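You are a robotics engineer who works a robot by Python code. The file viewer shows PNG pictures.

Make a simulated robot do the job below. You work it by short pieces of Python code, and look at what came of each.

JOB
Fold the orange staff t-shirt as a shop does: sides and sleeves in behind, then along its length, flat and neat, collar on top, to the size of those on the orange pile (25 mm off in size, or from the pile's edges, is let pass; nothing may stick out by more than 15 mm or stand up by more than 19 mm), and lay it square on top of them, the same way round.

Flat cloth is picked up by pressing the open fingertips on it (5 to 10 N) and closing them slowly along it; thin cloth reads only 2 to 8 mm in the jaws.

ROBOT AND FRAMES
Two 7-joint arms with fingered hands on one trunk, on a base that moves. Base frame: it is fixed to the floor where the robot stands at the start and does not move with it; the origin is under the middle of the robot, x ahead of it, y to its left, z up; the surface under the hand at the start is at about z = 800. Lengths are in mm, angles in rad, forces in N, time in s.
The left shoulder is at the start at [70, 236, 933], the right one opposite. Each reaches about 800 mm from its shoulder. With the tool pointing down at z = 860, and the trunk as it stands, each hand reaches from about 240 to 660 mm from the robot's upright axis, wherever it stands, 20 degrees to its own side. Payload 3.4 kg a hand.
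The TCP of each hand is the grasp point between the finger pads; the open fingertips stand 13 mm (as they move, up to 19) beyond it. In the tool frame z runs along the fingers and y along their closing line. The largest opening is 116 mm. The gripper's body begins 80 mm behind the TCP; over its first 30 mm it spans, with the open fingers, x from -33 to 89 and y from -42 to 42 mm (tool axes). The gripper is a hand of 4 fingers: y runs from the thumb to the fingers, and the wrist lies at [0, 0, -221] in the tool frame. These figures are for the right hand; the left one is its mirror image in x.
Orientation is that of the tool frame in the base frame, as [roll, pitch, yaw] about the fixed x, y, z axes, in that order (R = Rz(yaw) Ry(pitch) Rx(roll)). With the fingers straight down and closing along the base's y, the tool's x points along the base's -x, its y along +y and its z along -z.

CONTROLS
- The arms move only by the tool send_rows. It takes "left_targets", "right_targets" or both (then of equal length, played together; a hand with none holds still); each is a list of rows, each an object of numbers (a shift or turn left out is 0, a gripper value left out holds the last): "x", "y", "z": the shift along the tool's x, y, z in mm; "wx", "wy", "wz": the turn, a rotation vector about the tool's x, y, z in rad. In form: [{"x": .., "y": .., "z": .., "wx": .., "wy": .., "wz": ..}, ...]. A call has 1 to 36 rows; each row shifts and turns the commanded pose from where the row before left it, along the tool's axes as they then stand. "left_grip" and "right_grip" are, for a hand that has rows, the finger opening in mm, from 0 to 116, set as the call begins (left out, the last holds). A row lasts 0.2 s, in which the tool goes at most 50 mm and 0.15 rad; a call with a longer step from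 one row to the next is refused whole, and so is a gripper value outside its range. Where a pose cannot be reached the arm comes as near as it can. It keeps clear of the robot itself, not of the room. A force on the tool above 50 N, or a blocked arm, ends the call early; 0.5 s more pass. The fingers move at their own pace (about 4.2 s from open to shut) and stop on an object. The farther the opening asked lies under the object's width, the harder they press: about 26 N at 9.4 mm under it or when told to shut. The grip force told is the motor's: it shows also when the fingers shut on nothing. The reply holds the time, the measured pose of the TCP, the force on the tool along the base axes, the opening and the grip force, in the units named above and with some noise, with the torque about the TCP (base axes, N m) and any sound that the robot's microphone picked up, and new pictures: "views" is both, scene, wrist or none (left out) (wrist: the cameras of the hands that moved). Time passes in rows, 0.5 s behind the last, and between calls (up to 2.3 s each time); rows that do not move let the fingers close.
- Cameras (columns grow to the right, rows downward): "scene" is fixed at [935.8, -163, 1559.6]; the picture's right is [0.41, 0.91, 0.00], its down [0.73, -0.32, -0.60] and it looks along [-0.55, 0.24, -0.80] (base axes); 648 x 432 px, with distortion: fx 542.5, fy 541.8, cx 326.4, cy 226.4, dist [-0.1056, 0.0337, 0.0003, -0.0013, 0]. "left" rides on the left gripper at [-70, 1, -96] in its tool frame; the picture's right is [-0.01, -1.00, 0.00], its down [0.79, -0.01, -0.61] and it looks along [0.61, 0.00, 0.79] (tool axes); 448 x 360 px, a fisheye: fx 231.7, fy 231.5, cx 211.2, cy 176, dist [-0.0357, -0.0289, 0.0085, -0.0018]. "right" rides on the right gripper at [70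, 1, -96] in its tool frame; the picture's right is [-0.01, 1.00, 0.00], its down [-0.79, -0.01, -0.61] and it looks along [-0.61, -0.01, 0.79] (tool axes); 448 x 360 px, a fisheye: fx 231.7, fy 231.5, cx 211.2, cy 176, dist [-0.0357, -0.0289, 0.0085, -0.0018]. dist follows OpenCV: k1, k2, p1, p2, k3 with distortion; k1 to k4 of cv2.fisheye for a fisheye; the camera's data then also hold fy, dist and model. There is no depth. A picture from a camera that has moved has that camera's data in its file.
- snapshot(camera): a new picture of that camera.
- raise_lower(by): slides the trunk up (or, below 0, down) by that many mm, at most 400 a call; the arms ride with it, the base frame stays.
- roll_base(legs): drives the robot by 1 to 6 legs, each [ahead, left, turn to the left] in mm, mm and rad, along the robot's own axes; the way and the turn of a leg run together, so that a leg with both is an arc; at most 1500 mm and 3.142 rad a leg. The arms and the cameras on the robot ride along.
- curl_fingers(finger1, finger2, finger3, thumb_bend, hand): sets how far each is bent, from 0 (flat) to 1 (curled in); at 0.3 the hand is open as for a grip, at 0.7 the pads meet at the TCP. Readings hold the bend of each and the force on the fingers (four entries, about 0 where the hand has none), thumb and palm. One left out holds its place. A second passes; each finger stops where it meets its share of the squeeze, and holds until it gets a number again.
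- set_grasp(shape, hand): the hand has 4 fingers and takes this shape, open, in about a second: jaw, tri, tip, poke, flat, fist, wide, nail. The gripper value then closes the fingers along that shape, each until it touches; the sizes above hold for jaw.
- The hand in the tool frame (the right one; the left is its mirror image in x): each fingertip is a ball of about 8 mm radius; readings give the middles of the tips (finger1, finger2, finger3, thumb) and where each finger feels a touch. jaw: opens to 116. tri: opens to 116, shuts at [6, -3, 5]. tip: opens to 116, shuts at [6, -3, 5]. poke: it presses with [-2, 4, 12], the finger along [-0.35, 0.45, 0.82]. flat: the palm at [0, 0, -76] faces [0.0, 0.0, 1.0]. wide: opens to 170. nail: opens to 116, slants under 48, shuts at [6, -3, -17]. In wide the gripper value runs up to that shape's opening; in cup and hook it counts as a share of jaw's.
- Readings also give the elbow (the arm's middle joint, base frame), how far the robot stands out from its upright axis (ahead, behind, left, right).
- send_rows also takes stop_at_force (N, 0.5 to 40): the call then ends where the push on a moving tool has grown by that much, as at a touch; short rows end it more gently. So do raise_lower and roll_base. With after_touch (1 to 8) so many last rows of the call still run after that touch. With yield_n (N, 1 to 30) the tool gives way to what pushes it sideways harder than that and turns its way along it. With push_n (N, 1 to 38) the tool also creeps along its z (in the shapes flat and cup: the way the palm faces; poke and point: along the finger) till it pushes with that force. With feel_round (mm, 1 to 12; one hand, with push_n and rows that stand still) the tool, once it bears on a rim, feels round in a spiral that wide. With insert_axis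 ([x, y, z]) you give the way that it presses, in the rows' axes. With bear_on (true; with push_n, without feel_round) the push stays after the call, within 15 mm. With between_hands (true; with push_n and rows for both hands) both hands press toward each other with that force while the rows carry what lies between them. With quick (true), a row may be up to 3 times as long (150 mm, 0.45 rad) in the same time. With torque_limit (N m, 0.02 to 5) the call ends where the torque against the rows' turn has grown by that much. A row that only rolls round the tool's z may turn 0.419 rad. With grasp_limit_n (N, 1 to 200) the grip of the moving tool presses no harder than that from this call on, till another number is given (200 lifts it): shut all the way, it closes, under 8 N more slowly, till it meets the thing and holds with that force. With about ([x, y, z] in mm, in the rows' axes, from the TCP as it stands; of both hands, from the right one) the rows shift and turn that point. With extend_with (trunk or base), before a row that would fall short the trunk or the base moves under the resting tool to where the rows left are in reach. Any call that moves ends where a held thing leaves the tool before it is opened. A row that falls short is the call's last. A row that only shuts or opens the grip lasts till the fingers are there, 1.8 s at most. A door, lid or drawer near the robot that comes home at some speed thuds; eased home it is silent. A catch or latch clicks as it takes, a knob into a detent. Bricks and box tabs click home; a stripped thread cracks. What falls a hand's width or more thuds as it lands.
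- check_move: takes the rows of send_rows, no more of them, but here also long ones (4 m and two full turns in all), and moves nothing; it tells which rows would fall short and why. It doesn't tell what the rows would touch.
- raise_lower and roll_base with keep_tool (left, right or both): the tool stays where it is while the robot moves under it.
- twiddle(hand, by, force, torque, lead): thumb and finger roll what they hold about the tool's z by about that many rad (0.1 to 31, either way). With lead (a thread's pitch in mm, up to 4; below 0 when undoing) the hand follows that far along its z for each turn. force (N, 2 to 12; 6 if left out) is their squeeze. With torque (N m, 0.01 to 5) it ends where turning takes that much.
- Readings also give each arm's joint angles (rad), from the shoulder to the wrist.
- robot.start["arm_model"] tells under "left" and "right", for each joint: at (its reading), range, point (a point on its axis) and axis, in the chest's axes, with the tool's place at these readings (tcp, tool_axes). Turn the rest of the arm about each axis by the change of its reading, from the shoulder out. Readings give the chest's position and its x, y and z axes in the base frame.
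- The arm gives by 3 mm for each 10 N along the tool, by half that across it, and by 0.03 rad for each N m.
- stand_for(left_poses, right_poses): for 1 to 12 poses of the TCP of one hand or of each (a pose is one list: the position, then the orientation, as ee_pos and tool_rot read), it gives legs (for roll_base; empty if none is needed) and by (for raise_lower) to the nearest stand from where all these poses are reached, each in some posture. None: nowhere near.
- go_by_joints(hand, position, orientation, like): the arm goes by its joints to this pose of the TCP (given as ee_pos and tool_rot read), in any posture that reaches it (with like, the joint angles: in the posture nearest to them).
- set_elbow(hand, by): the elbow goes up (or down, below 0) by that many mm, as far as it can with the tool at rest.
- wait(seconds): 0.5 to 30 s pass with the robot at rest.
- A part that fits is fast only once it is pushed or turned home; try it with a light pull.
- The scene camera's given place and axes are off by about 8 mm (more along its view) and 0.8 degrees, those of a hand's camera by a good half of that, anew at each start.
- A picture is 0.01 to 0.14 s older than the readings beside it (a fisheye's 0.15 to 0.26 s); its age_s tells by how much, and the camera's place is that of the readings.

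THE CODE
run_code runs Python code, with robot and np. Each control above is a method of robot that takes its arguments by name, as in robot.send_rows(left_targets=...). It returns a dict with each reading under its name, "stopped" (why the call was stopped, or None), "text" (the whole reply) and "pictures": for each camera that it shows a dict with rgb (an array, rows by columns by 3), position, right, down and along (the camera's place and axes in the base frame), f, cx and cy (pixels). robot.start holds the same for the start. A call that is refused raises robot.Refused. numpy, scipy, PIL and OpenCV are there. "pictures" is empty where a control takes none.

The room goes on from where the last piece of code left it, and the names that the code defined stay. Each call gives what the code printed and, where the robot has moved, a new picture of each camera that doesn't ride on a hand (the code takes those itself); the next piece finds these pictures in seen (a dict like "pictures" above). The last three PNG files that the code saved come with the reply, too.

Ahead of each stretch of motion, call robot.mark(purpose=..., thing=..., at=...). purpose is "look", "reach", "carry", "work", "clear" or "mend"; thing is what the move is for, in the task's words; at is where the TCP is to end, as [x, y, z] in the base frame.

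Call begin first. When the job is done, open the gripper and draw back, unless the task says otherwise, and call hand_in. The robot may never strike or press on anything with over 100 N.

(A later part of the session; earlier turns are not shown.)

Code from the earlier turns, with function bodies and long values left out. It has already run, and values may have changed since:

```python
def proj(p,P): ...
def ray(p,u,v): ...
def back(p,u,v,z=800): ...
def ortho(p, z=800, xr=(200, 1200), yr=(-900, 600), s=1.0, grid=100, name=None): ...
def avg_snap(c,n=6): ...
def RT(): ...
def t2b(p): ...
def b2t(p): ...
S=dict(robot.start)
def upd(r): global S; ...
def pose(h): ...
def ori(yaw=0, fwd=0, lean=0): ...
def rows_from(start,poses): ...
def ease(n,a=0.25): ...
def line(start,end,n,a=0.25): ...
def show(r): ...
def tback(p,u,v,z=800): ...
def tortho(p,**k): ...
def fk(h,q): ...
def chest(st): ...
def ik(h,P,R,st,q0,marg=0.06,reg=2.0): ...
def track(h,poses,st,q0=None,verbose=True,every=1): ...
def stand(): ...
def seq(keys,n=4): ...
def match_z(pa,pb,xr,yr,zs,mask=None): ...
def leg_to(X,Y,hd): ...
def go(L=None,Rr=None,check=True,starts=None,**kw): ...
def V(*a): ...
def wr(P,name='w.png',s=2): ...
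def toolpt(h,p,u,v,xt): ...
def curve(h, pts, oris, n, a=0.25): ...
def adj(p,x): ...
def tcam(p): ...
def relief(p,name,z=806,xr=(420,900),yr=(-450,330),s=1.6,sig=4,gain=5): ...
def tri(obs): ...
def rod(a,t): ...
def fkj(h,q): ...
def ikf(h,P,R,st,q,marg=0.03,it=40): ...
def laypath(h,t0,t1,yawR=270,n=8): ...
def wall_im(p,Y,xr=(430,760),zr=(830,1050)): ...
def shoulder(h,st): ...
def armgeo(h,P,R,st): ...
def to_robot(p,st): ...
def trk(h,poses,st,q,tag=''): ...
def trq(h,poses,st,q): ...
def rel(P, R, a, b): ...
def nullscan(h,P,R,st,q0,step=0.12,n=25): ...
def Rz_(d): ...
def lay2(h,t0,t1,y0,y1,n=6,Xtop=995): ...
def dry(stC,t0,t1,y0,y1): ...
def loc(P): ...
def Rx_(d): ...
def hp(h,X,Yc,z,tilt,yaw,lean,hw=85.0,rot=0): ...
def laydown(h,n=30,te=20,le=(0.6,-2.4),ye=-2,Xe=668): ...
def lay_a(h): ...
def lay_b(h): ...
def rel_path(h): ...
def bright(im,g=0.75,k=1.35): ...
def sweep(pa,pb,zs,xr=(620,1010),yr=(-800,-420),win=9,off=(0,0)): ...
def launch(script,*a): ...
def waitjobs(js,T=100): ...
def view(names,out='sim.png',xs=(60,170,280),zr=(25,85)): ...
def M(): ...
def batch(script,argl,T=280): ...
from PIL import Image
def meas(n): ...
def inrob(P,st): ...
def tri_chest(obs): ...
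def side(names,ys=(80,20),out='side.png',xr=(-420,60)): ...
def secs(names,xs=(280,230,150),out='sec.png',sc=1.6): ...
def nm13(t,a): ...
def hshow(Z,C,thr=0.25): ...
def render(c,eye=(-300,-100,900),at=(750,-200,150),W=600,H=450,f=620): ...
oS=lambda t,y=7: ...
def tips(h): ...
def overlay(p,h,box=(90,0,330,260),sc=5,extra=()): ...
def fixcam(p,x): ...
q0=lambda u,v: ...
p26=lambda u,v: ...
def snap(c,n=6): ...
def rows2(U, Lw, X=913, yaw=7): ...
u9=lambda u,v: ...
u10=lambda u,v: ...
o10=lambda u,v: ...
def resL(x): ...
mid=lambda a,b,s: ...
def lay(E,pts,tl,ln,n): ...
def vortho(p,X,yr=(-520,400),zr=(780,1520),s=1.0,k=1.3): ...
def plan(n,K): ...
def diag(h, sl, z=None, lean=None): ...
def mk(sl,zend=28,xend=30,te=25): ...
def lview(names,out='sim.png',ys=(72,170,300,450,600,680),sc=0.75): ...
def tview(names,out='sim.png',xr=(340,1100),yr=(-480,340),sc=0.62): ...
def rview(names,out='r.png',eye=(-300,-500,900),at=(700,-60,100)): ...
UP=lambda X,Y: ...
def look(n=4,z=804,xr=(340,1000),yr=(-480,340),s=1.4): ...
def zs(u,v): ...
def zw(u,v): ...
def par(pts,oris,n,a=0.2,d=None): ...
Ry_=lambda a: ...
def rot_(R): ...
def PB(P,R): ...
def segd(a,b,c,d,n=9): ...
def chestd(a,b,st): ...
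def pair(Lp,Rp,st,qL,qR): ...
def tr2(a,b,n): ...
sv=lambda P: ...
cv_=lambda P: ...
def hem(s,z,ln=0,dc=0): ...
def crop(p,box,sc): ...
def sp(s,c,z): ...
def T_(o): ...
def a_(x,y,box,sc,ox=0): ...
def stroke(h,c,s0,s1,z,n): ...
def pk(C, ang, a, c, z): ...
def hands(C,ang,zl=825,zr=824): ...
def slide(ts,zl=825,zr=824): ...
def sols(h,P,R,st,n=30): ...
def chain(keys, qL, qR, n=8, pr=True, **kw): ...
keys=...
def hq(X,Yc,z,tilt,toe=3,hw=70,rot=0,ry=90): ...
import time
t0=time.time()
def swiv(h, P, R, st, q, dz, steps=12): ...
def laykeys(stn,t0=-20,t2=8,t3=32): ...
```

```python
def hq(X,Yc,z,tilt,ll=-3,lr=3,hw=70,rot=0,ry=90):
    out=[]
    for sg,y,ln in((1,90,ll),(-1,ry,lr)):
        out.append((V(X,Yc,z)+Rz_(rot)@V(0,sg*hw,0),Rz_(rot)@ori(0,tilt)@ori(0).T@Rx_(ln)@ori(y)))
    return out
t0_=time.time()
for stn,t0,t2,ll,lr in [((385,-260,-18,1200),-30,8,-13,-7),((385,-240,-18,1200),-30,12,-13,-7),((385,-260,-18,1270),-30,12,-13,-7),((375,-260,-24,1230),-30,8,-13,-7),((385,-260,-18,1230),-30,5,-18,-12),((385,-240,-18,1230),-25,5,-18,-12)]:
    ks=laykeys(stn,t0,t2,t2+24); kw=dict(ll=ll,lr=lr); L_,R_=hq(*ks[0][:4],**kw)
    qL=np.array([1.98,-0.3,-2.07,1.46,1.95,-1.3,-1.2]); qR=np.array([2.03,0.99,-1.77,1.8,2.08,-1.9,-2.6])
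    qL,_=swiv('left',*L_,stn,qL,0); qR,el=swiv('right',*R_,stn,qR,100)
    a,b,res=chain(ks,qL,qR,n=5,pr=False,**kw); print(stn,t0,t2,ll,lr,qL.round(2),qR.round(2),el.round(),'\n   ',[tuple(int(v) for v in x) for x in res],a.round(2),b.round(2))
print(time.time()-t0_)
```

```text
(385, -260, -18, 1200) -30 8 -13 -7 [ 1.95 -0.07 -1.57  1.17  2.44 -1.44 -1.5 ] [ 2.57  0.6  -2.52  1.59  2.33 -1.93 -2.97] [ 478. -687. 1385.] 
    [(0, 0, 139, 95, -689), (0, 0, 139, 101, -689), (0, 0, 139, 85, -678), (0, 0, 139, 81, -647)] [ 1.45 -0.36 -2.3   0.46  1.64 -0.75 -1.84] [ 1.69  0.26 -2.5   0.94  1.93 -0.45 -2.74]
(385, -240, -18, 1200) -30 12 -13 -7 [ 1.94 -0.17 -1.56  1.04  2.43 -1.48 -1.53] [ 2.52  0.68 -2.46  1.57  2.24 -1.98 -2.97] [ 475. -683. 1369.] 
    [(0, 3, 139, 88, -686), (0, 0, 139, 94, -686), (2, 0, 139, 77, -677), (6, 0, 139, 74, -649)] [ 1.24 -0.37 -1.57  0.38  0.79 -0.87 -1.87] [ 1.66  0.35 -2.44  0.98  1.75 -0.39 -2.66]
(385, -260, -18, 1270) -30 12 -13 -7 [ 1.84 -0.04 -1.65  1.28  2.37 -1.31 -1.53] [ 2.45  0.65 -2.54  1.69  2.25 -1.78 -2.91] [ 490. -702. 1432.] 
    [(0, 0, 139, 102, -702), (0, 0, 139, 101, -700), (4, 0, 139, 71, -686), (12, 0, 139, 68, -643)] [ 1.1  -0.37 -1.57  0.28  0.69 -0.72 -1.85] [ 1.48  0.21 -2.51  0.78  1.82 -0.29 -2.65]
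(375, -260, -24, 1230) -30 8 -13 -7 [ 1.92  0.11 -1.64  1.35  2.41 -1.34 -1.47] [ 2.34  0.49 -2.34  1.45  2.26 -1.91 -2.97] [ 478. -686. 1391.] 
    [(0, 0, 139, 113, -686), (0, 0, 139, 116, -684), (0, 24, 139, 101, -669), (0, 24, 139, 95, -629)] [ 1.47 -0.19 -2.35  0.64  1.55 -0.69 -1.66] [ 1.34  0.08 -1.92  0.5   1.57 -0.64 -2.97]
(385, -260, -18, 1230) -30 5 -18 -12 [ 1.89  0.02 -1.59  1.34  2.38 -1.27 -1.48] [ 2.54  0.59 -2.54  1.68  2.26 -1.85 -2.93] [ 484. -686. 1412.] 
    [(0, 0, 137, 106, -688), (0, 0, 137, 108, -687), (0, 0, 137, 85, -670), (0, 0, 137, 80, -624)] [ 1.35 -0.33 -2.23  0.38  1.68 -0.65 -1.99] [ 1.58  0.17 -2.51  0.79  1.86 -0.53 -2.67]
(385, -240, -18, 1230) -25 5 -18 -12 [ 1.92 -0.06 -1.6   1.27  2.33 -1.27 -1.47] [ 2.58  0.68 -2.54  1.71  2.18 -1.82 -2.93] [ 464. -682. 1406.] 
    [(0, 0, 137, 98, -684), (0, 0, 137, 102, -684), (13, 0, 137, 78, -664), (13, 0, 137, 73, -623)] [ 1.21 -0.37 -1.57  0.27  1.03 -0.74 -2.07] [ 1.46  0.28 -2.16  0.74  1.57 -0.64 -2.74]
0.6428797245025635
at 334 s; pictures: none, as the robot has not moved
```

```python
KW=dict(ll=-13,lr=-3,ry=270)
stN=(385,-260,-18,1200)
for stG in [(-170,-215,-10,1135),(-170,-215,-10,1000),(-200,-215,-10,950)]:
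    up=1200-stG[3]
    ks=[(290,-238,790,90,0,*stG),(383,-238,790,90,0,*stG),(383,-238,811,90,0,*stG),(420,-238,900,75,0,*stG)]
    L_,R_=hq(*ks[0][:4],**KW)
    qL=np.array([1.3,0.7,-1.6,1.8,-0.5,-1.0,-0.4]); qR=np.array([1.3,0.7,-1.6,1.8,-0.5,-1.0,2.6])
    qL,_=swiv('left',*L_,stG,qL,0); qR,_=swiv('right',*R_,stG,qR,0); print(stG,qL.round(2),qR.round(2))
    qL,qR,res=chain(ks,qL,qR,n=4,**KW)
```

```text
(-170, -215, -10, 1135) [ 0.87  0.64 -2.11  1.87 -0.94 -1.65 -1.  ] [ 0.87  0.31 -2.04  1.65 -0.81 -1.6   2.07]
[383, -238, 790, 90, 0, -170, -215, -10, 1135] err 0 0 arm 140 chest 108 ey -553.0 
     [ 0.97  0.63 -2.04  1.67 -0.84 -1.42 -0.9 ] [ 0.94  0.21 -1.96  1.35 -0.73 -1.37  2.15] [153. 110. 992.] [  67. -527.  965.]
[383, -238, 811, 90, 0, -170, -215, -10, 1135] err 0 0 arm 140 chest 108 ey -537.0 
     [ 1.01  0.67 -2.03  1.76 -0.82 -1.42 -0.94] [ 0.97  0.24 -1.94  1.44 -0.7  -1.38  2.09] [ 156.  119. 1003.] [  71. -537.  974.]
[420, -238, 900, 75, 0, -170, -215, -10, 1135] err 0 0 arm 140 chest 113 ey -569.0 
     [ 1.29  0.86 -1.88  2.07 -0.29 -1.19 -1.22] [ 1.2   0.35 -1.73  1.71 -0.18 -1.28  1.72] [ 162.  159. 1073.] [  94. -569. 1035.]
(-170, -215, -10, 1000) [ 1.14  0.82 -2.08  2.35 -0.79 -1.69 -1.26] [ 1.14  0.42 -1.97  2.1  -0.61 -1.72  1.82]
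[383, -238, 790, 90, 0, -170, -215, -10, 1000] err 0 0 arm 140 chest 109 ey -587.0 
     [ 1.24  0.84 -1.99  2.13 -0.64 -1.42 -1.16] [ 1.2   0.36 -1.88  1.81 -0.5  -1.46  1.89] [161. 155. 925.] [  90. -573.  896.]
[383, -238, 811, 90, 0, -170, -215, -10, 1000] err 0 0 arm 140 chest 133 ey -578.0 
     [ 1.28  0.87 -1.97  2.18 -0.6  -1.42 -1.2 ] [ 1.23  0.38 -1.85  1.86 -0.46 -1.47  1.85] [160. 160. 934.] [  92. -578.  906.]
[420, -238, 900, 75, 0, -170, -215, -10, 1000] err 0 0 arm 140 chest 136 ey -585.0 
     [ 1.58  0.96 -1.74  2.26  0.13 -1.23 -1.46] [ 1.44  0.4  -1.58  1.89  0.13 -1.38  1.53] [156. 179. 998.] [ 105. -584.  967.]
(-200, -215, -10, 950) [ 1.29  0.89 -2.    2.42 -0.62 -1.6  -1.31] [ 1.28  0.43 -1.89  2.13 -0.45 -1.67  1.78]
[383, -238, 790, 90, 0, -200, -215, -10, 950] err 0 0 arm 140 chest 136 ey -591.0 
     [ 1.37  0.88 -1.92  2.16 -0.49 -1.33 -1.22] [ 1.32  0.36 -1.82  1.81 -0.36 -1.41  1.84] [133. 163. 902.] [  71. -574.  877.]
[383, -238, 811, 90, 0, -200, -215, -10, 950] err 0 0 arm 140 chest 136 ey -578.0 
     [ 1.41  0.91 -1.9   2.2  -0.44 -1.32 -1.26] [ 1.35  0.37 -1.79  1.85 -0.32 -1.41  1.8 ] [131. 168. 911.] [  72. -578.  887.]
[420, -238, 900, 75, 0, -200, -215, -10, 950] err 0 0 arm 140 chest 138 ey -580.0 
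     [ 1.7   0.94 -1.7   2.16  0.31 -1.15 -1.56] [ 1.56  0.36 -1.55  1.77  0.28 -1.31  1.46] [128. 175. 972.] [  82. -574.  950.]
at 334 s; pictures: none, as the robot has not moved
```

```python
robot.mark(purpose='clear',thing='orange staff t-shirt',at=t2b(V(410,-420,915)).tolist())
pl_,pr_=pose('left'),pose('right')
Lq=curve('left',[pl_[0],pl_[0]+V(0,0,22),V(595,-205,885),V(470,-70,915)],[pl_[1]]*3+[ori(10)],11)
Rq=curve('right',[pr_[0],pr_[0]+V(0,0,22),V(424,-275,885),V(410,-420,915)],[pr_[1]]*3+[ori(10)],11)
r=go(Lq,Rq)
P60=look(8,808,(280,720),(-440,-40),2.2)
```

```text
stopped: None t 336.9
left T [470.6 -70.1 914.7] z_t [-0. -0. -1.] y_t [-0.17  0.98 -0.  ] F [ 0.4 -1.2  0.3] w 115.9 gf 0.1 elb [ 361.  215. 1137.] q [1.593, 1.21, -1.587, 2.248, -1.562, 1.569, -0.093]
right T [ 410.2 -420.5  914.8] z_t [ 0.  0. -1.] y_t [-0.17  0.99  0.  ] F [-0.5 -0.8 -0.3] w 115.9 gf 0.0 elb [ 221. -656. 1081.] q [1.288, 0.717, -1.262, 2.026, -1.714, 1.765, 2.393]
base T [  48.7 -200.7] -15.3 chest z 1134.8 out [460.0, 260.0, 550.0, 460.0]
at 337 s; pictures: scene, w.png, s.png, a.png
```

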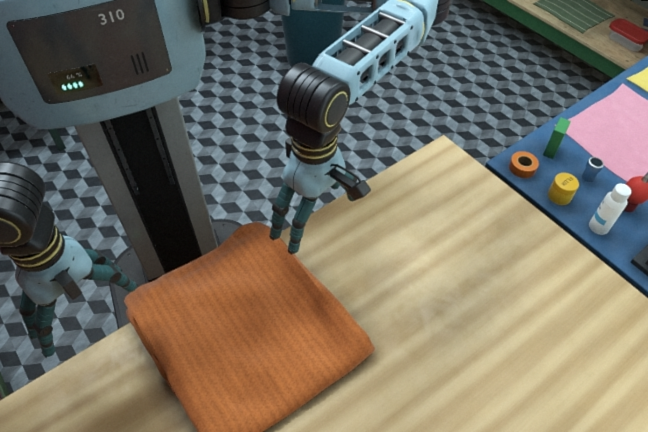

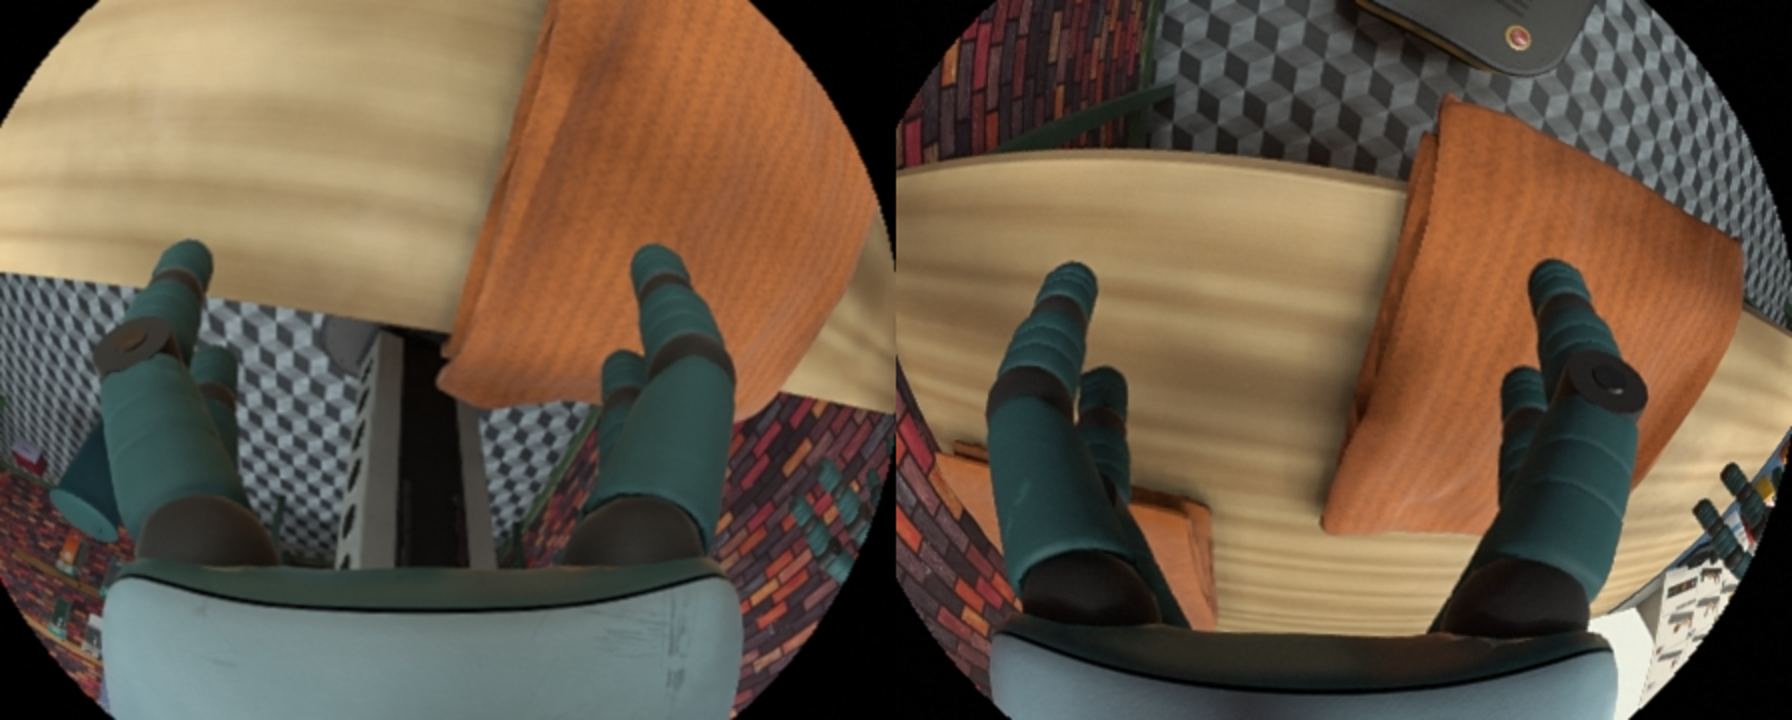

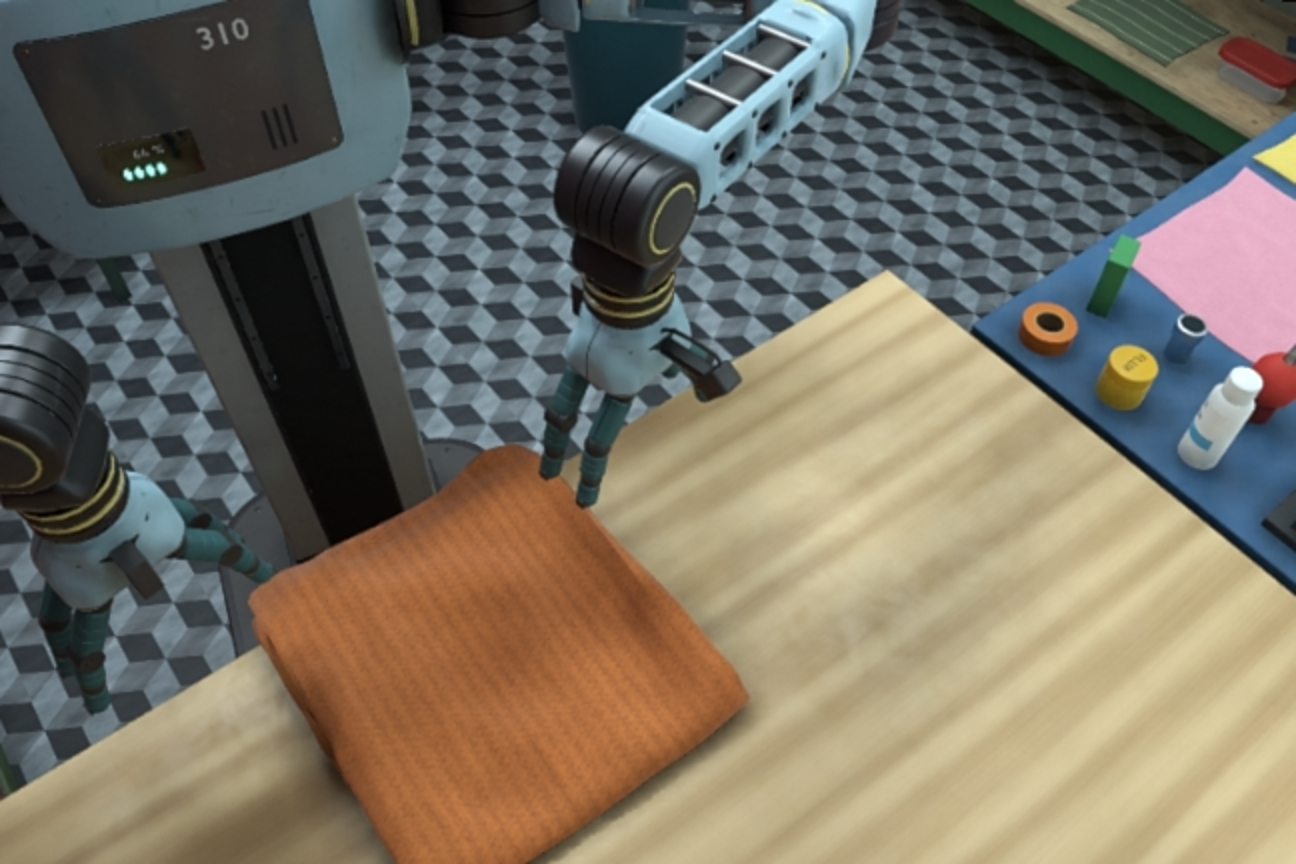

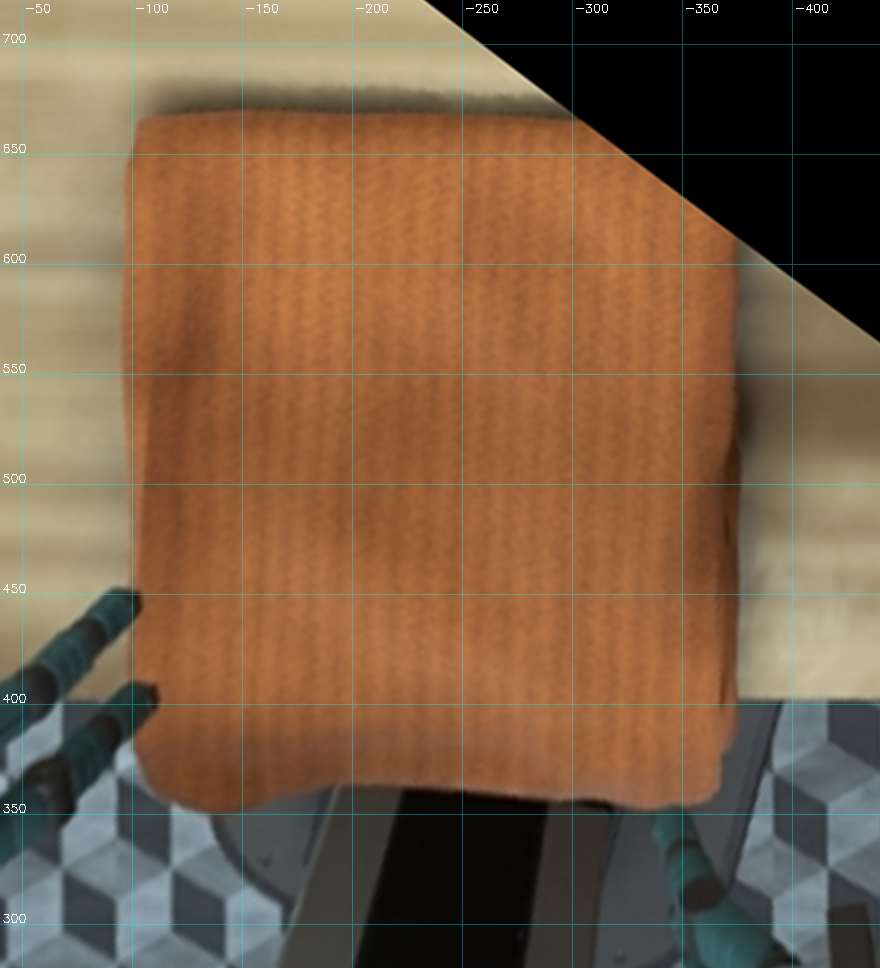

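```python
st=stand(); stG=(-170,-215,-11,st[3])
def fkT(h,q,st):
    c,Rz=chest(st); p,Q,pts,J=fkj(h,q); return c+Rz@p,Rz@Q,pts@Rz.T+c
q0={h:np.array(S[h+'_joint angles']) for h in('left','right')}
TG={'left':(V(262,-120,815),hq(0,0,0,90,**KW)[0][1]),'right':(V(262,-345,815),hq(0,0,0,90,**KW)[1][1])}
QG={}
for h,seed in(('left',[1.0,0.8,-1.9,2.0,-0.9,-1.65,-0.9]),('right',[1.0,0.45,-1.8,1.8,-0.7,-1.6,2.1])):
    q,el=swiv(h,*TG[h],stG,np.array(seed),0); QG[h]=q; print(h,q0[h],'->',q.round(2),el.round())
    for t in np.linspace(0,1,7):
        p,Q,pts=fkT(h,q0[h]+(q-q0[h])*t,stG); print('   ',p.round(),Q[:,2].round(2),'wrist',(p-221*Q[:,2]).round(),'elb',pts[3].round())
```

```text
left [ 1.593  1.21  -1.587  2.248 -1.562  1.569 -0.093] -> [ 0.85  0.86 -2.15  2.08 -1.08 -1.68 -1.02] [119. 165. 995.]
    [244. -56. 917.] [ 0. -0. -1.] wrist [ 244.  -56. 1138.] elb [ 115.  220. 1138.]
    [ 224. -166.  876.] [-0.08 -0.44 -0.89] wrist [ 242.  -68. 1073.] elb [ 126.  210. 1119.]
    [ 215. -249.  870.] [-0.05 -0.78 -0.63] wrist [ 226.  -77. 1009.] elb [ 134.  201. 1097.]
    [ 232. -287.  876.] [ 0.16 -0.93 -0.33] wrist [197. -81. 948.] elb [ 137.  191. 1072.]
    [ 262. -274.  869.] [ 0.48 -0.87 -0.12] wrist [156. -82. 894.] elb [ 136.  182. 1047.]
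    [ 280. -213.  843.] [ 0.79 -0.61 -0.03] wrist [105. -78. 849.] elb [ 130.  173. 1021.]
    [ 262. -120.  815.] [ 0.97 -0.22 -0.  ] wrist [ 47. -70. 815.] elb [119. 165. 995.]
right [ 1.288  0.717 -1.262  2.026 -1.714  1.765  2.393] -> [ 0.89  0.47 -2.06  1.87 -0.88 -1.62  2.01] [  25. -598.  966.]
    [ 210. -410.  917.] [ 0.01  0.   -1.  ] wrist [ 208. -411. 1138.] elb [  41. -659. 1081.]
    [ 202. -284.  882.] [-0.02  0.49 -0.87] wrist [ 206. -392. 1075.] elb [  44. -649. 1061.]
    [ 204. -192.  890.] [ 0.05  0.83 -0.56] wrist [ 193. -374. 1014.] elb [  44. -640. 1041.]
    [ 232. -153.  907.] [ 0.29  0.93 -0.22] wrist [ 168. -359.  956.] elb [  43. -629. 1021.]
    [ 272. -174.  899.] [ 0.63  0.78 -0.01] wrist [ 134. -347.  902.] elb [  39. -619. 1002.]
    [ 291. -246.  861.] [0.91 0.42 0.03] wrist [  91. -338.  855.] elb [  33. -609.  983.]
    [ 262. -345.  815.] [ 1.   -0.05 -0.  ] wrist [  41. -333.  815.] elb [  25. -598.  966.]
at 337 s; pictures: none, as the robot has not moved
```

```python
stG=(-195,-215,-11,st[3])
TG={'left':(V(235,-25,850),hq(0,0,0,90,**KW)[0][1]),'right':(V(235,-430,850),hq(0,0,0,90,**KW)[1][1])}
for h,seed in(('left',[1.0,0.9,-1.8,2.0,-0.9,-1.6,-0.9]),('right',[1.0,0.55,-1.8,1.9,-0.7,-1.6,2.1])):
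    q,el=swiv(h,*TG[h],stG,np.array(seed),0); QG[h]=q; print(h,q0[h],'->',q.round(2),el.round())
    for t in np.linspace(0,1,7):
        p,Q,pts=fkT(h,q0[h]+(q-q0[h])*t,stG); print('   ',p.round(),Q[:,2].round(2),'wrist',(p-221*Q[:,2]).round(),'elb',pts[3].round())
robot.mark(purpose='reach',thing='orange staff t-shirt',at=t2b(V(383,-168,800)).tolist())
r=upd(robot.roll_base(legs=[leg_to(*stG[:3])])); show(r)
try:
    P,R=TG['left']; r=upd(robot.go_by_joints(hand='left',position=t2b(P).tolist(),orientation=rot_(R),like=QG['left'].tolist())); show(r)
except robot.Refused as e: print('refused',e)
```

```text
left [ 1.593  1.21  -1.587  2.248 -1.562  1.569 -0.093] -> [ 0.85  1.31 -2.15  2.25 -1.28 -1.47 -0.89] [  31.  244. 1061.]
    [219. -56. 917.] [ 0. -0. -1.] wrist [ 219.  -56. 1138.] elb [  90.  220. 1138.]
    [ 203. -140.  872.] [-0.05 -0.41 -0.91] wrist [ 214.  -50. 1074.] elb [  86.  223. 1120.]
    [ 198. -200.  861.] [ 0.01 -0.72 -0.69] wrist [ 196.  -40. 1013.] elb [  78.  227. 1104.]
    [ 212. -222.  864.] [ 0.21 -0.88 -0.43] wrist [166. -27. 958.] elb [  69.  231. 1090.]
    [ 237. -197.  866.] [ 0.51 -0.84 -0.21] wrist [125. -12. 911.] elb [  58.  235. 1078.]
    [ 252. -126.  858.] [ 0.8  -0.6  -0.07] wrist [ 76.   6. 875.] elb [  45.  239. 1068.]
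    [235. -25. 850.] [ 0.97 -0.22 -0.  ] wrist [ 20.  25. 850.] elb [  31.  244. 1061.]
right [ 1.288  0.717 -1.262  2.026 -1.714  1.765  2.393] -> [ 0.99  0.81 -2.07  2.09 -0.94 -1.49  2.06] [ -40. -671. 1012.]
    [ 185. -410.  917.] [ 0.01  0.   -1.  ] wrist [ 183. -411. 1138.] elb [  16. -659. 1081.]
    [ 177. -306.  883.] [ 0.    0.45 -0.89] wrist [ 176. -406. 1080.] elb [   9. -661. 1068.]
    [ 177. -230.  889.] [ 0.08  0.79 -0.61] wrist [ 160. -403. 1025.] elb [ 1.000e+00 -6.630e+02  1.055e+03]
    [ 201. -203.  908.] [ 0.3   0.91 -0.29] wrist [ 134. -404.  972.] elb [  -7. -665. 1043.]
    [ 239. -234.  912.] [ 0.62  0.78 -0.06] wrist [ 101. -406.  925.] elb [ -17. -667. 1031.]
    [ 261. -317.  887.] [0.9  0.43 0.02] wrist [  61. -411.  884.] elb [ -28. -669. 1021.]
    [ 235. -430.  850.] [ 1.   -0.05 -0.  ] wrist [  14. -418.  850.] elb [ -40. -671. 1012.]
stopped: None t 339.4
left T [217.6 -54.1 914.3] z_t [-0.  0. -1.] y_t [-0.24  0.97  0.  ] F [ 0.1 -0.1 -0.1] w 115.9 gf 0.1 elb [  87.  223. 1137.] q [1.592, 1.21, -1.587, 2.246, -1.56, 1.571, -0.093]
right T [ 182.2 -407.9  914.4] z_t [ 0.  0. -1.] y_t [-0.24  0.97  0.  ] F [ 0.3 -1.  -0.1] w 115.9 gf 0.0 elb [  10. -656. 1081.] q [1.288, 0.717, -1.262, 2.026, -1.716, 1.766, 2.395]
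base T [-194.3 -209.2] -11.4 chest z 1134.8 out [470.0, 260.0, 550.0, 460.0]
stopped: None t 342.6
left T [234.6 -24.9 849.7] z_t [ 0.97 -0.23 -0.  ] y_t [-0. -0. -1.] F [ 2.5 -1.8 -0.8] w 115.9 gf 0.1 elb [  23.  248. 1059.] q [0.78, 1.318, -2.063, 2.255, -1.279, -1.447, -0.899]
right T [ 181.6 -407.7  914.8] z_t [ 0.  0. -1.] y_t [-0.24  0.97 -0.  ] F [-0.2 -0.8  0.1] w 115.9 gf 0.0 elb [  10. -656. 1081.] q [1.29, 0.716, -1.262, 2.025, -1.714, 1.766, 2.393]
base T [-194.3 -209.2] -11.4 chest z 1134.3 out [460.0, 260.0, 560.0, 460.0]
at 343 s; pictures: scene
```

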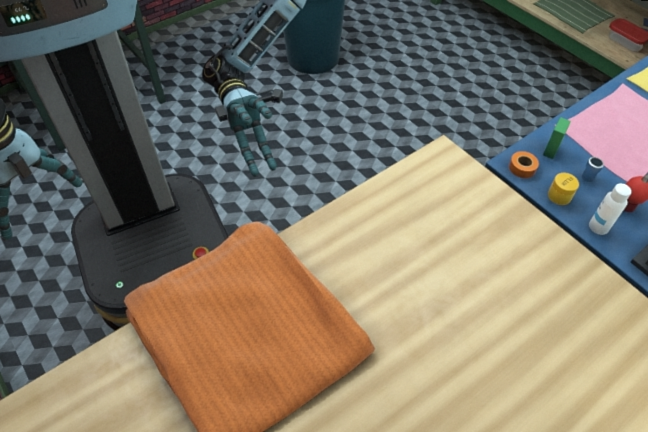

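```python
robot.mark(purpose='reach',thing='orange staff t-shirt',at=t2b(V(383,-306,800)).tolist())
try:
    P,R=TG['right']; r=upd(robot.go_by_joints(hand='right',position=t2b(P).tolist(),orientation=rot_(R),like=QG['right'].tolist())); show(r)
except robot.Refused as e: print('refused',e)
P61=look(8,808,(280,720),(-440,-40),2.2)
```

```text
stopped: None t 346.1
left T [234.9 -25.2 849.8] z_t [ 0.97 -0.23 -0.  ] y_t [-0. -0. -1.] F [ 2.4 -1.6 -1. ] w 115.9 gf 0.1 elb [  23.  248. 1059.] q [0.782, 1.314, -2.061, 2.253, -1.278, -1.449, -0.901]
right T [ 234.7 -429.5  849.7] z_t [ 1.   -0.05 -0.  ] y_t [0. 0. 1.] F [ 0.5 -1.8 -2.1] w 115.9 gf 0.1 elb [ -59. -671. 1005.] q [0.93, 0.848, -1.986, 2.082, -0.977, -1.431, 2.035]
base T [-194.3 -209.2] -11.4 chest z 1134.5 out [480.0, 260.0, 560.0, 490.0]
at 346 s; pictures: scene, w.png, s.png, a.png
```

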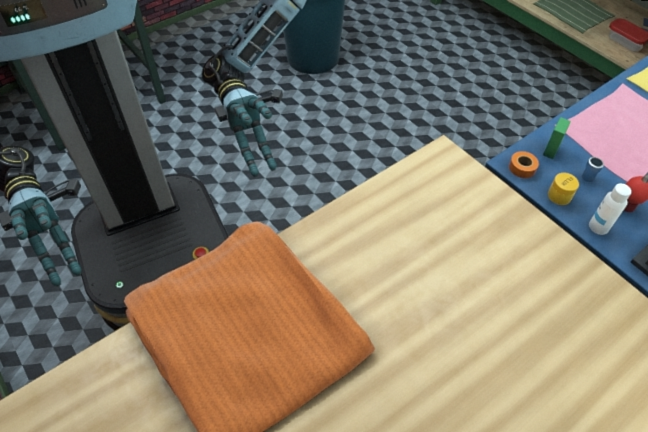

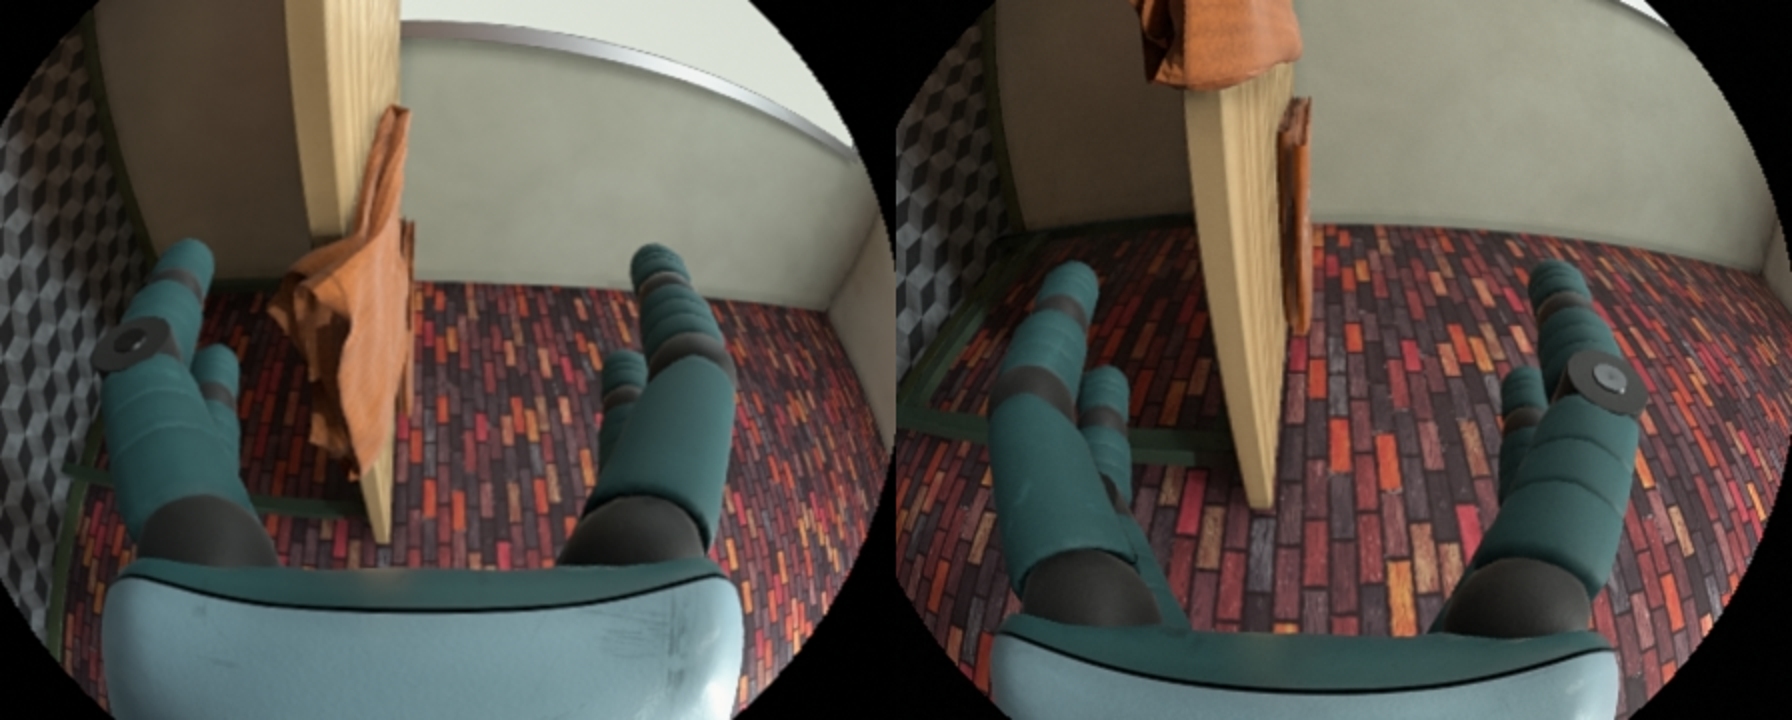

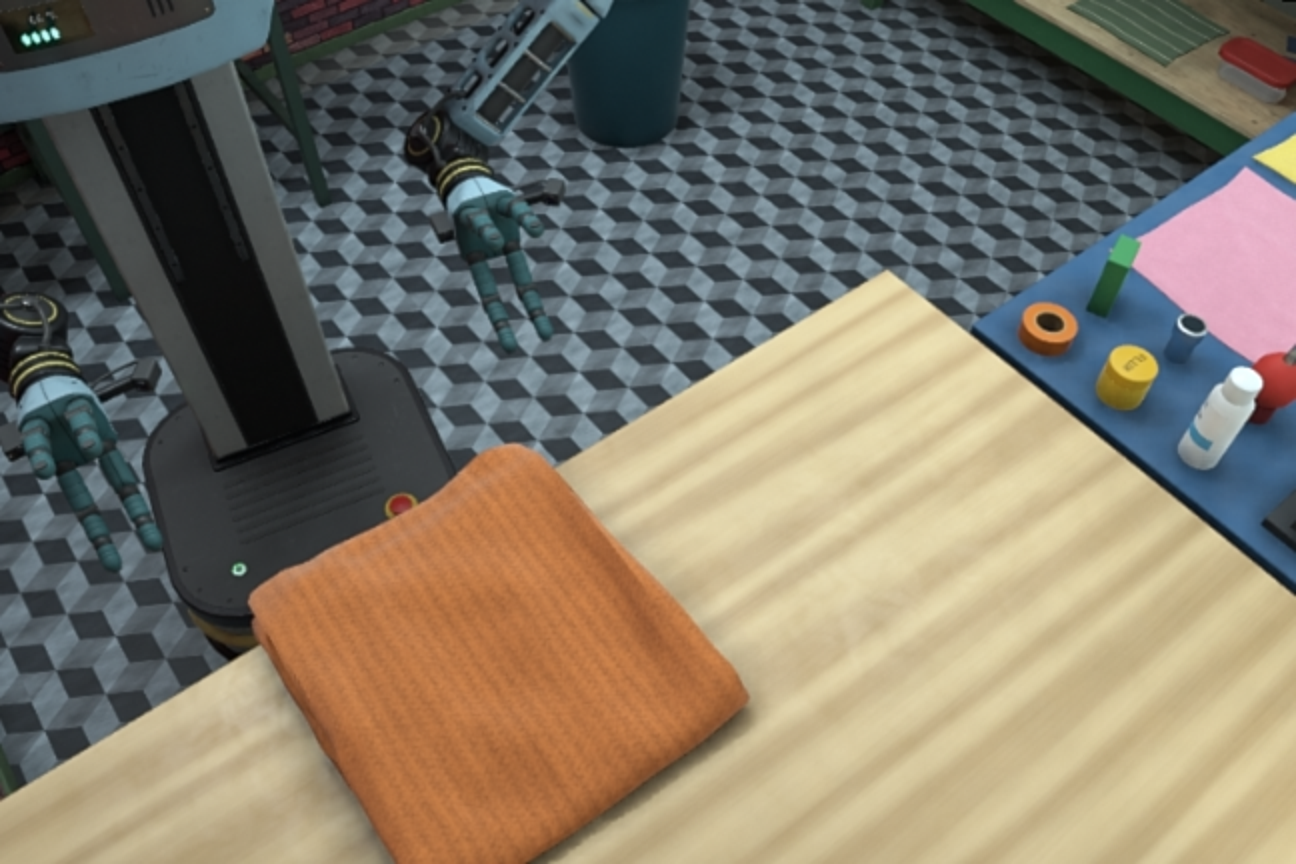

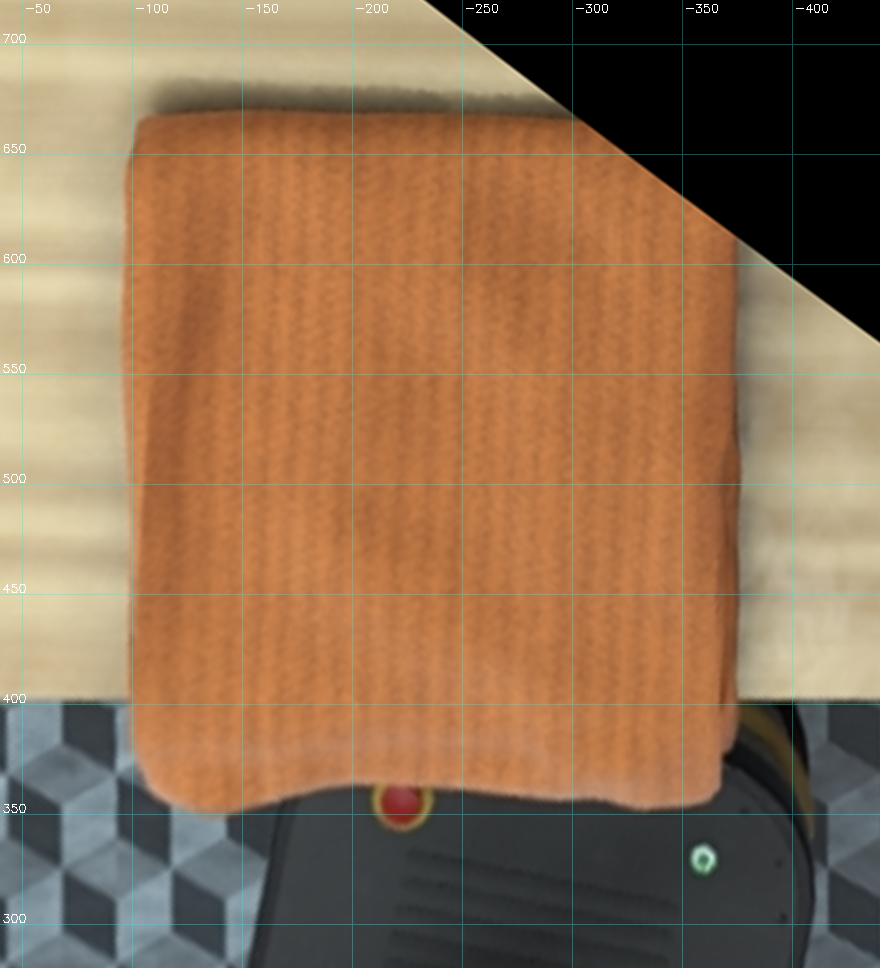

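```python
def onplane(p,u,v,ax,val):
    q=tcam(p); w=ray(q,u,v); t=(val-q['position'][ax])/w[ax]; return (q['position']+t*w).round(1)
pl_,pr_=P61['left'],P61['right']
f=lambda x,y,o=0:((x-o)/2-0.25,y/2-0.25)
print('left cam',tcam(pl_)['position'].round(),'right cam',tcam(pr_)['position'].round())
for nm,(x,y) in {'top':(326,100),'bot':(291,100),'top2':(340,220),'bot2':(307,220)}.items(): print(nm,onplane(pl_,*f(x,y),0,397))
for nm,(x,y) in {'top':(1222,120),'bot':(1186,120),'top2':(1238,300),'bot2':(1206,300)}.items(): print(nm,onplane(pr_,*f(x,y,896),0,397))
Q={c:snap(c,16) for c in['left','right']}
a=np.rot90(crop(Q['left'],(120,40,220,260),7),1); b=np.rot90(crop(Q['right'],(110,0,210,220),7),1)
Image.fromarray(np.vstack([a,b]).astype(np.uint8)).save('z.png')
```

```text
left cam [150.  66. 849.] right cam [ 139. -351.  852.]
top [397.  -14.  795.9]
bot [397.  -12.4 775.9]
top2 [397.  -97.2 798.2]
bot2 [397.  -96.7 776.4]
top [ 397.  -398.9  796.7]
bot [ 397.  -396.9  775.7]
top2 [ 397.  -522.   796.7]
bot2 [ 397.  -521.7  774.3]
at 346 s; pictures: z.png
```

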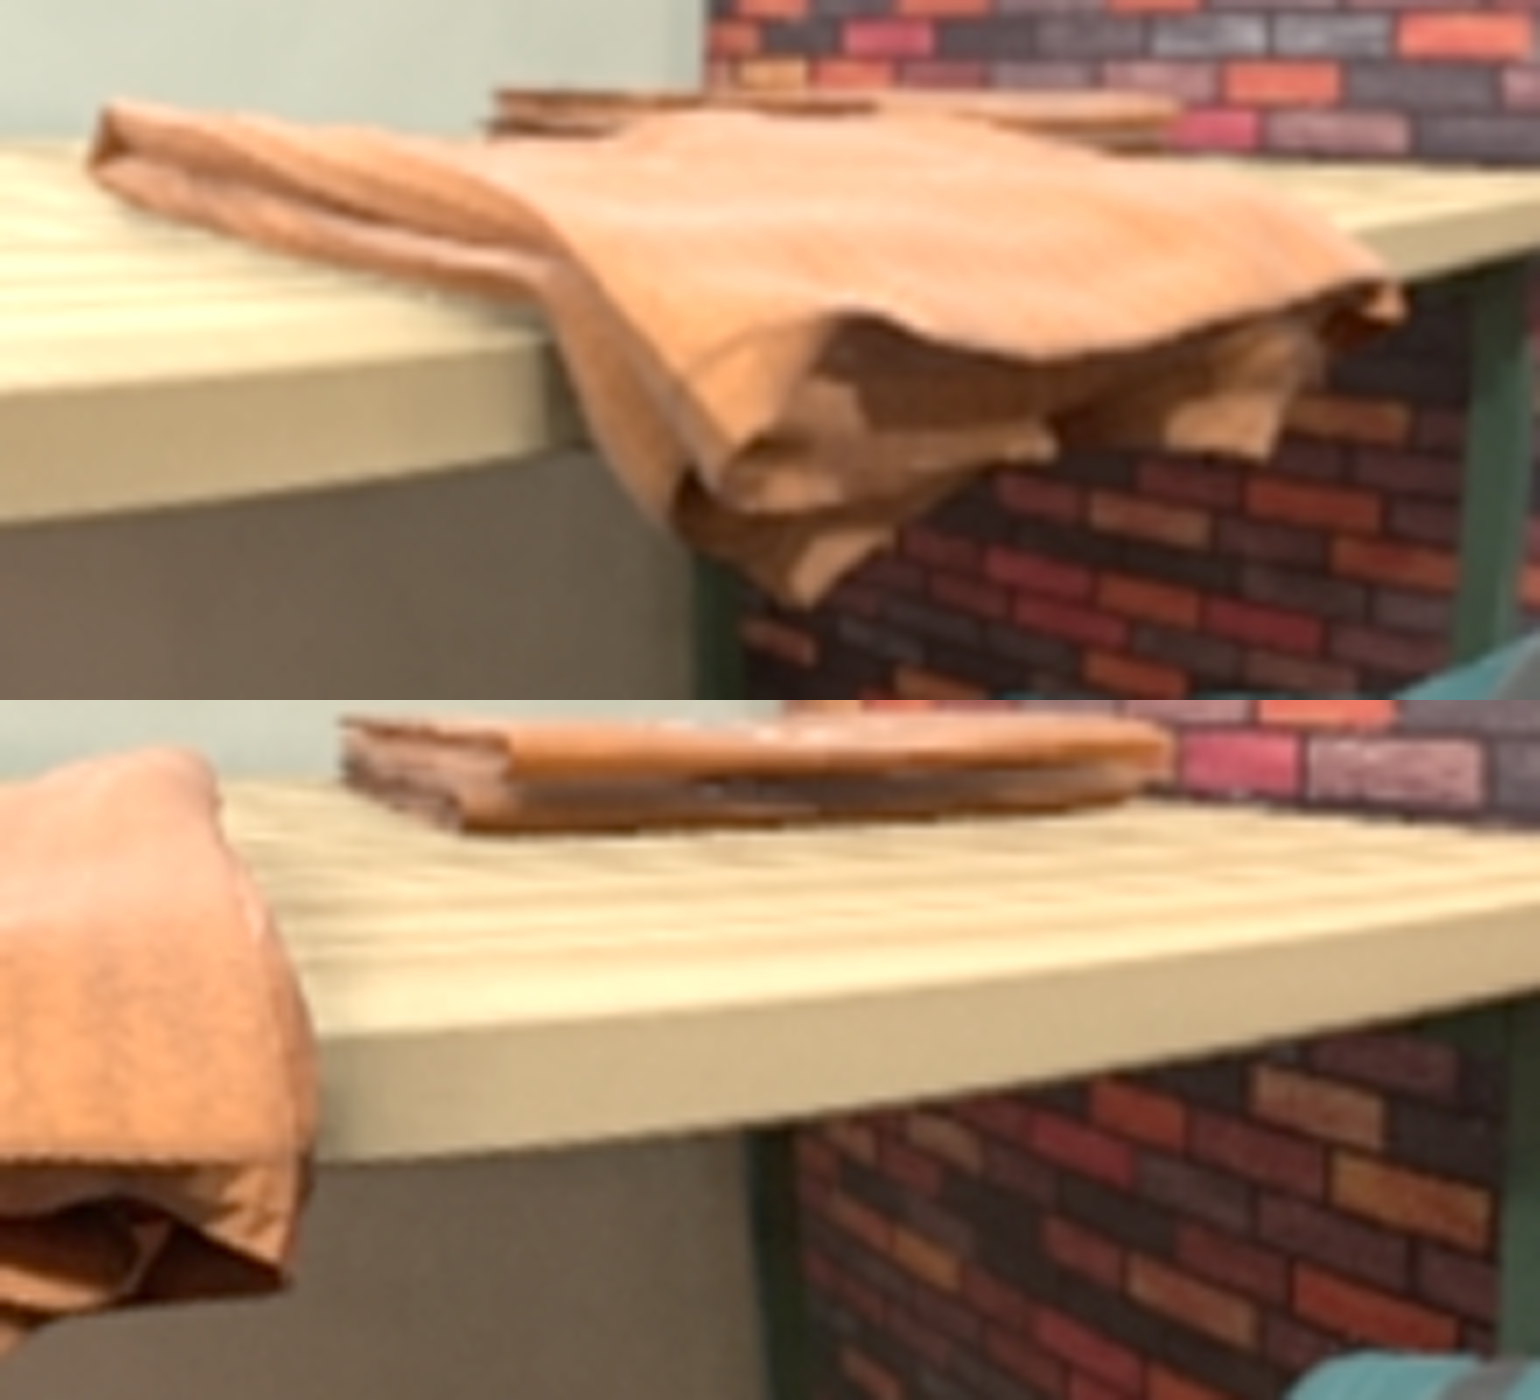

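```python
fl=lambda x,y:(120+(699-y)/7-0.5,40+x/7-0.5)
for nm,(x,y,Y) in {'collar tip L':(805,605,-153),'shoulder L':(675,515,-103),'hem corner L':(725,490,-108),'hem high':(840,310,-135),'hem mid':(1040,360,-215),'collar tip R':(1265,458,-302),'front collar R':(1170,447,-295),'hem R':(1395,285,-365),'shoulder R':(1400,320,-372),'bend L':(545,300,-100),'top bend':(540,205,-108),'fold top':(105,100,-105),'fold bot':(100,175,-105)}.items(): print(nm,onplane(pl_,*fl(x,y),1,Y))
fr=lambda x,y:(110+(699-(y-700))/7-0.5,x/7-0.5)
for nm,(x,y,Y) in {'shoulder R':(290,1290,-372),'hem R':(275,1165,-365),'hump':(260,920,-365)}.items(): print(nm,onplane(pr_,*fr(x,y),1,Y))
for nm,(x,y,X) in {'pile top L':(510,738,650),'pile bot L':(465,830,655),'pile top R':(1170,728,650),'pile bot R':(1140,795,655),'pile top mid':(800,725,665),'pile bot mid':(800,822,660)}.items(): print(nm,onplane(pr_,*fr(x,y),0,X))
import os; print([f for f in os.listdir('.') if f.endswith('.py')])
```

```text
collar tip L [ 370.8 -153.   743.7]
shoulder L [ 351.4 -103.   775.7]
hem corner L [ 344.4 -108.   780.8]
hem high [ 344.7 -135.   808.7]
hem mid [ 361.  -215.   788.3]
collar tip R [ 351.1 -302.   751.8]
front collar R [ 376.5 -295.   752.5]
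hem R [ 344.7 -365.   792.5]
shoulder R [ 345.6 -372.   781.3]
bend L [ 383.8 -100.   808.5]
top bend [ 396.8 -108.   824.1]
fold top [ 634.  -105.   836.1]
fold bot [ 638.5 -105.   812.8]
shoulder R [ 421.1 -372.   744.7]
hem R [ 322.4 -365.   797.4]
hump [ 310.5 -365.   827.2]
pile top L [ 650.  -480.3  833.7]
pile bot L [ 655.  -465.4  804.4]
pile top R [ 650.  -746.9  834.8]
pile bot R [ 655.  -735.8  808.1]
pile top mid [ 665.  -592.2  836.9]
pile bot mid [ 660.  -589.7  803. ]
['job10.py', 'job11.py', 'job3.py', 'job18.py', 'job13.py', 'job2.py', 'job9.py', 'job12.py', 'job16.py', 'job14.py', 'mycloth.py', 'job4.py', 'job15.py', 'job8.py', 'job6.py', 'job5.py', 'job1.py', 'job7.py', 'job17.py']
at 346 s; pictures: none, as the robot has not moved
```

```python
print('table edge',tback(P60['right'],127,81.5,801),tback(P60['right'],230,91,801),tback(P60['left'],130,152,801))
YC=-237
gL,gR=hq(312,YC,783,90,**KW)
robot.mark(purpose='reach',thing='orange staff t-shirt',at=t2b(V(400,YC-70,783)).tolist())
Lq=curve('left',[pose('left')[0],V(258,-115,805),gL[0]],[pose('left')[1],gL[1],gL[1]],9)
Rq=curve('right',[pose('right')[0],V(258,-352,805),gR[0]],[pose('right')[1],gR[1],gR[1]],9)
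r=go(Lq,Rq)
P62=look(10,808,(280,720),(-440,-40),2.2)
Image.fromarray(np.hstack([np.rot90(crop(P62[c],(60,0,390,300),3),1) for c in('left','right')]).astype(np.uint8)).save('z.png')
```

```text
table edge [ 397.75380866 -503.95136043  801.        ] [ 394.3629681  -403.89700907  801.        ] [395.0090747    8.35530076 801.        ]
stopped: None t 348.4
left T [ 312.8 -167.   783.5] z_t [ 0.97 -0.22  0.  ] y_t [ 0.  0. -1.] F [ 1.4 -2.2 -1. ] w 115.9 gf 0.1 elb [ 97. 127. 965.] q [0.768, 0.696, -1.883, 1.763, -0.993, -1.449, -1.005]
right T [ 312.9 -307.1  782.9] z_t [ 1.   -0.05 -0.  ] y_t [ 0. -0.  1.] F [-0.6 -1.3 -2.3] w 115.9 gf 0.0 elb [   2. -542.  941.] q [0.803, 0.278, -1.866, 1.464, -0.878, -1.384, 2.058]
base T [-194.3 -209.2] -11.4 chest z 1134.7 out [540.0, 260.0, 460.0, 350.0]
at 348 s; pictures: scene, s.png, a.png, z.png
```

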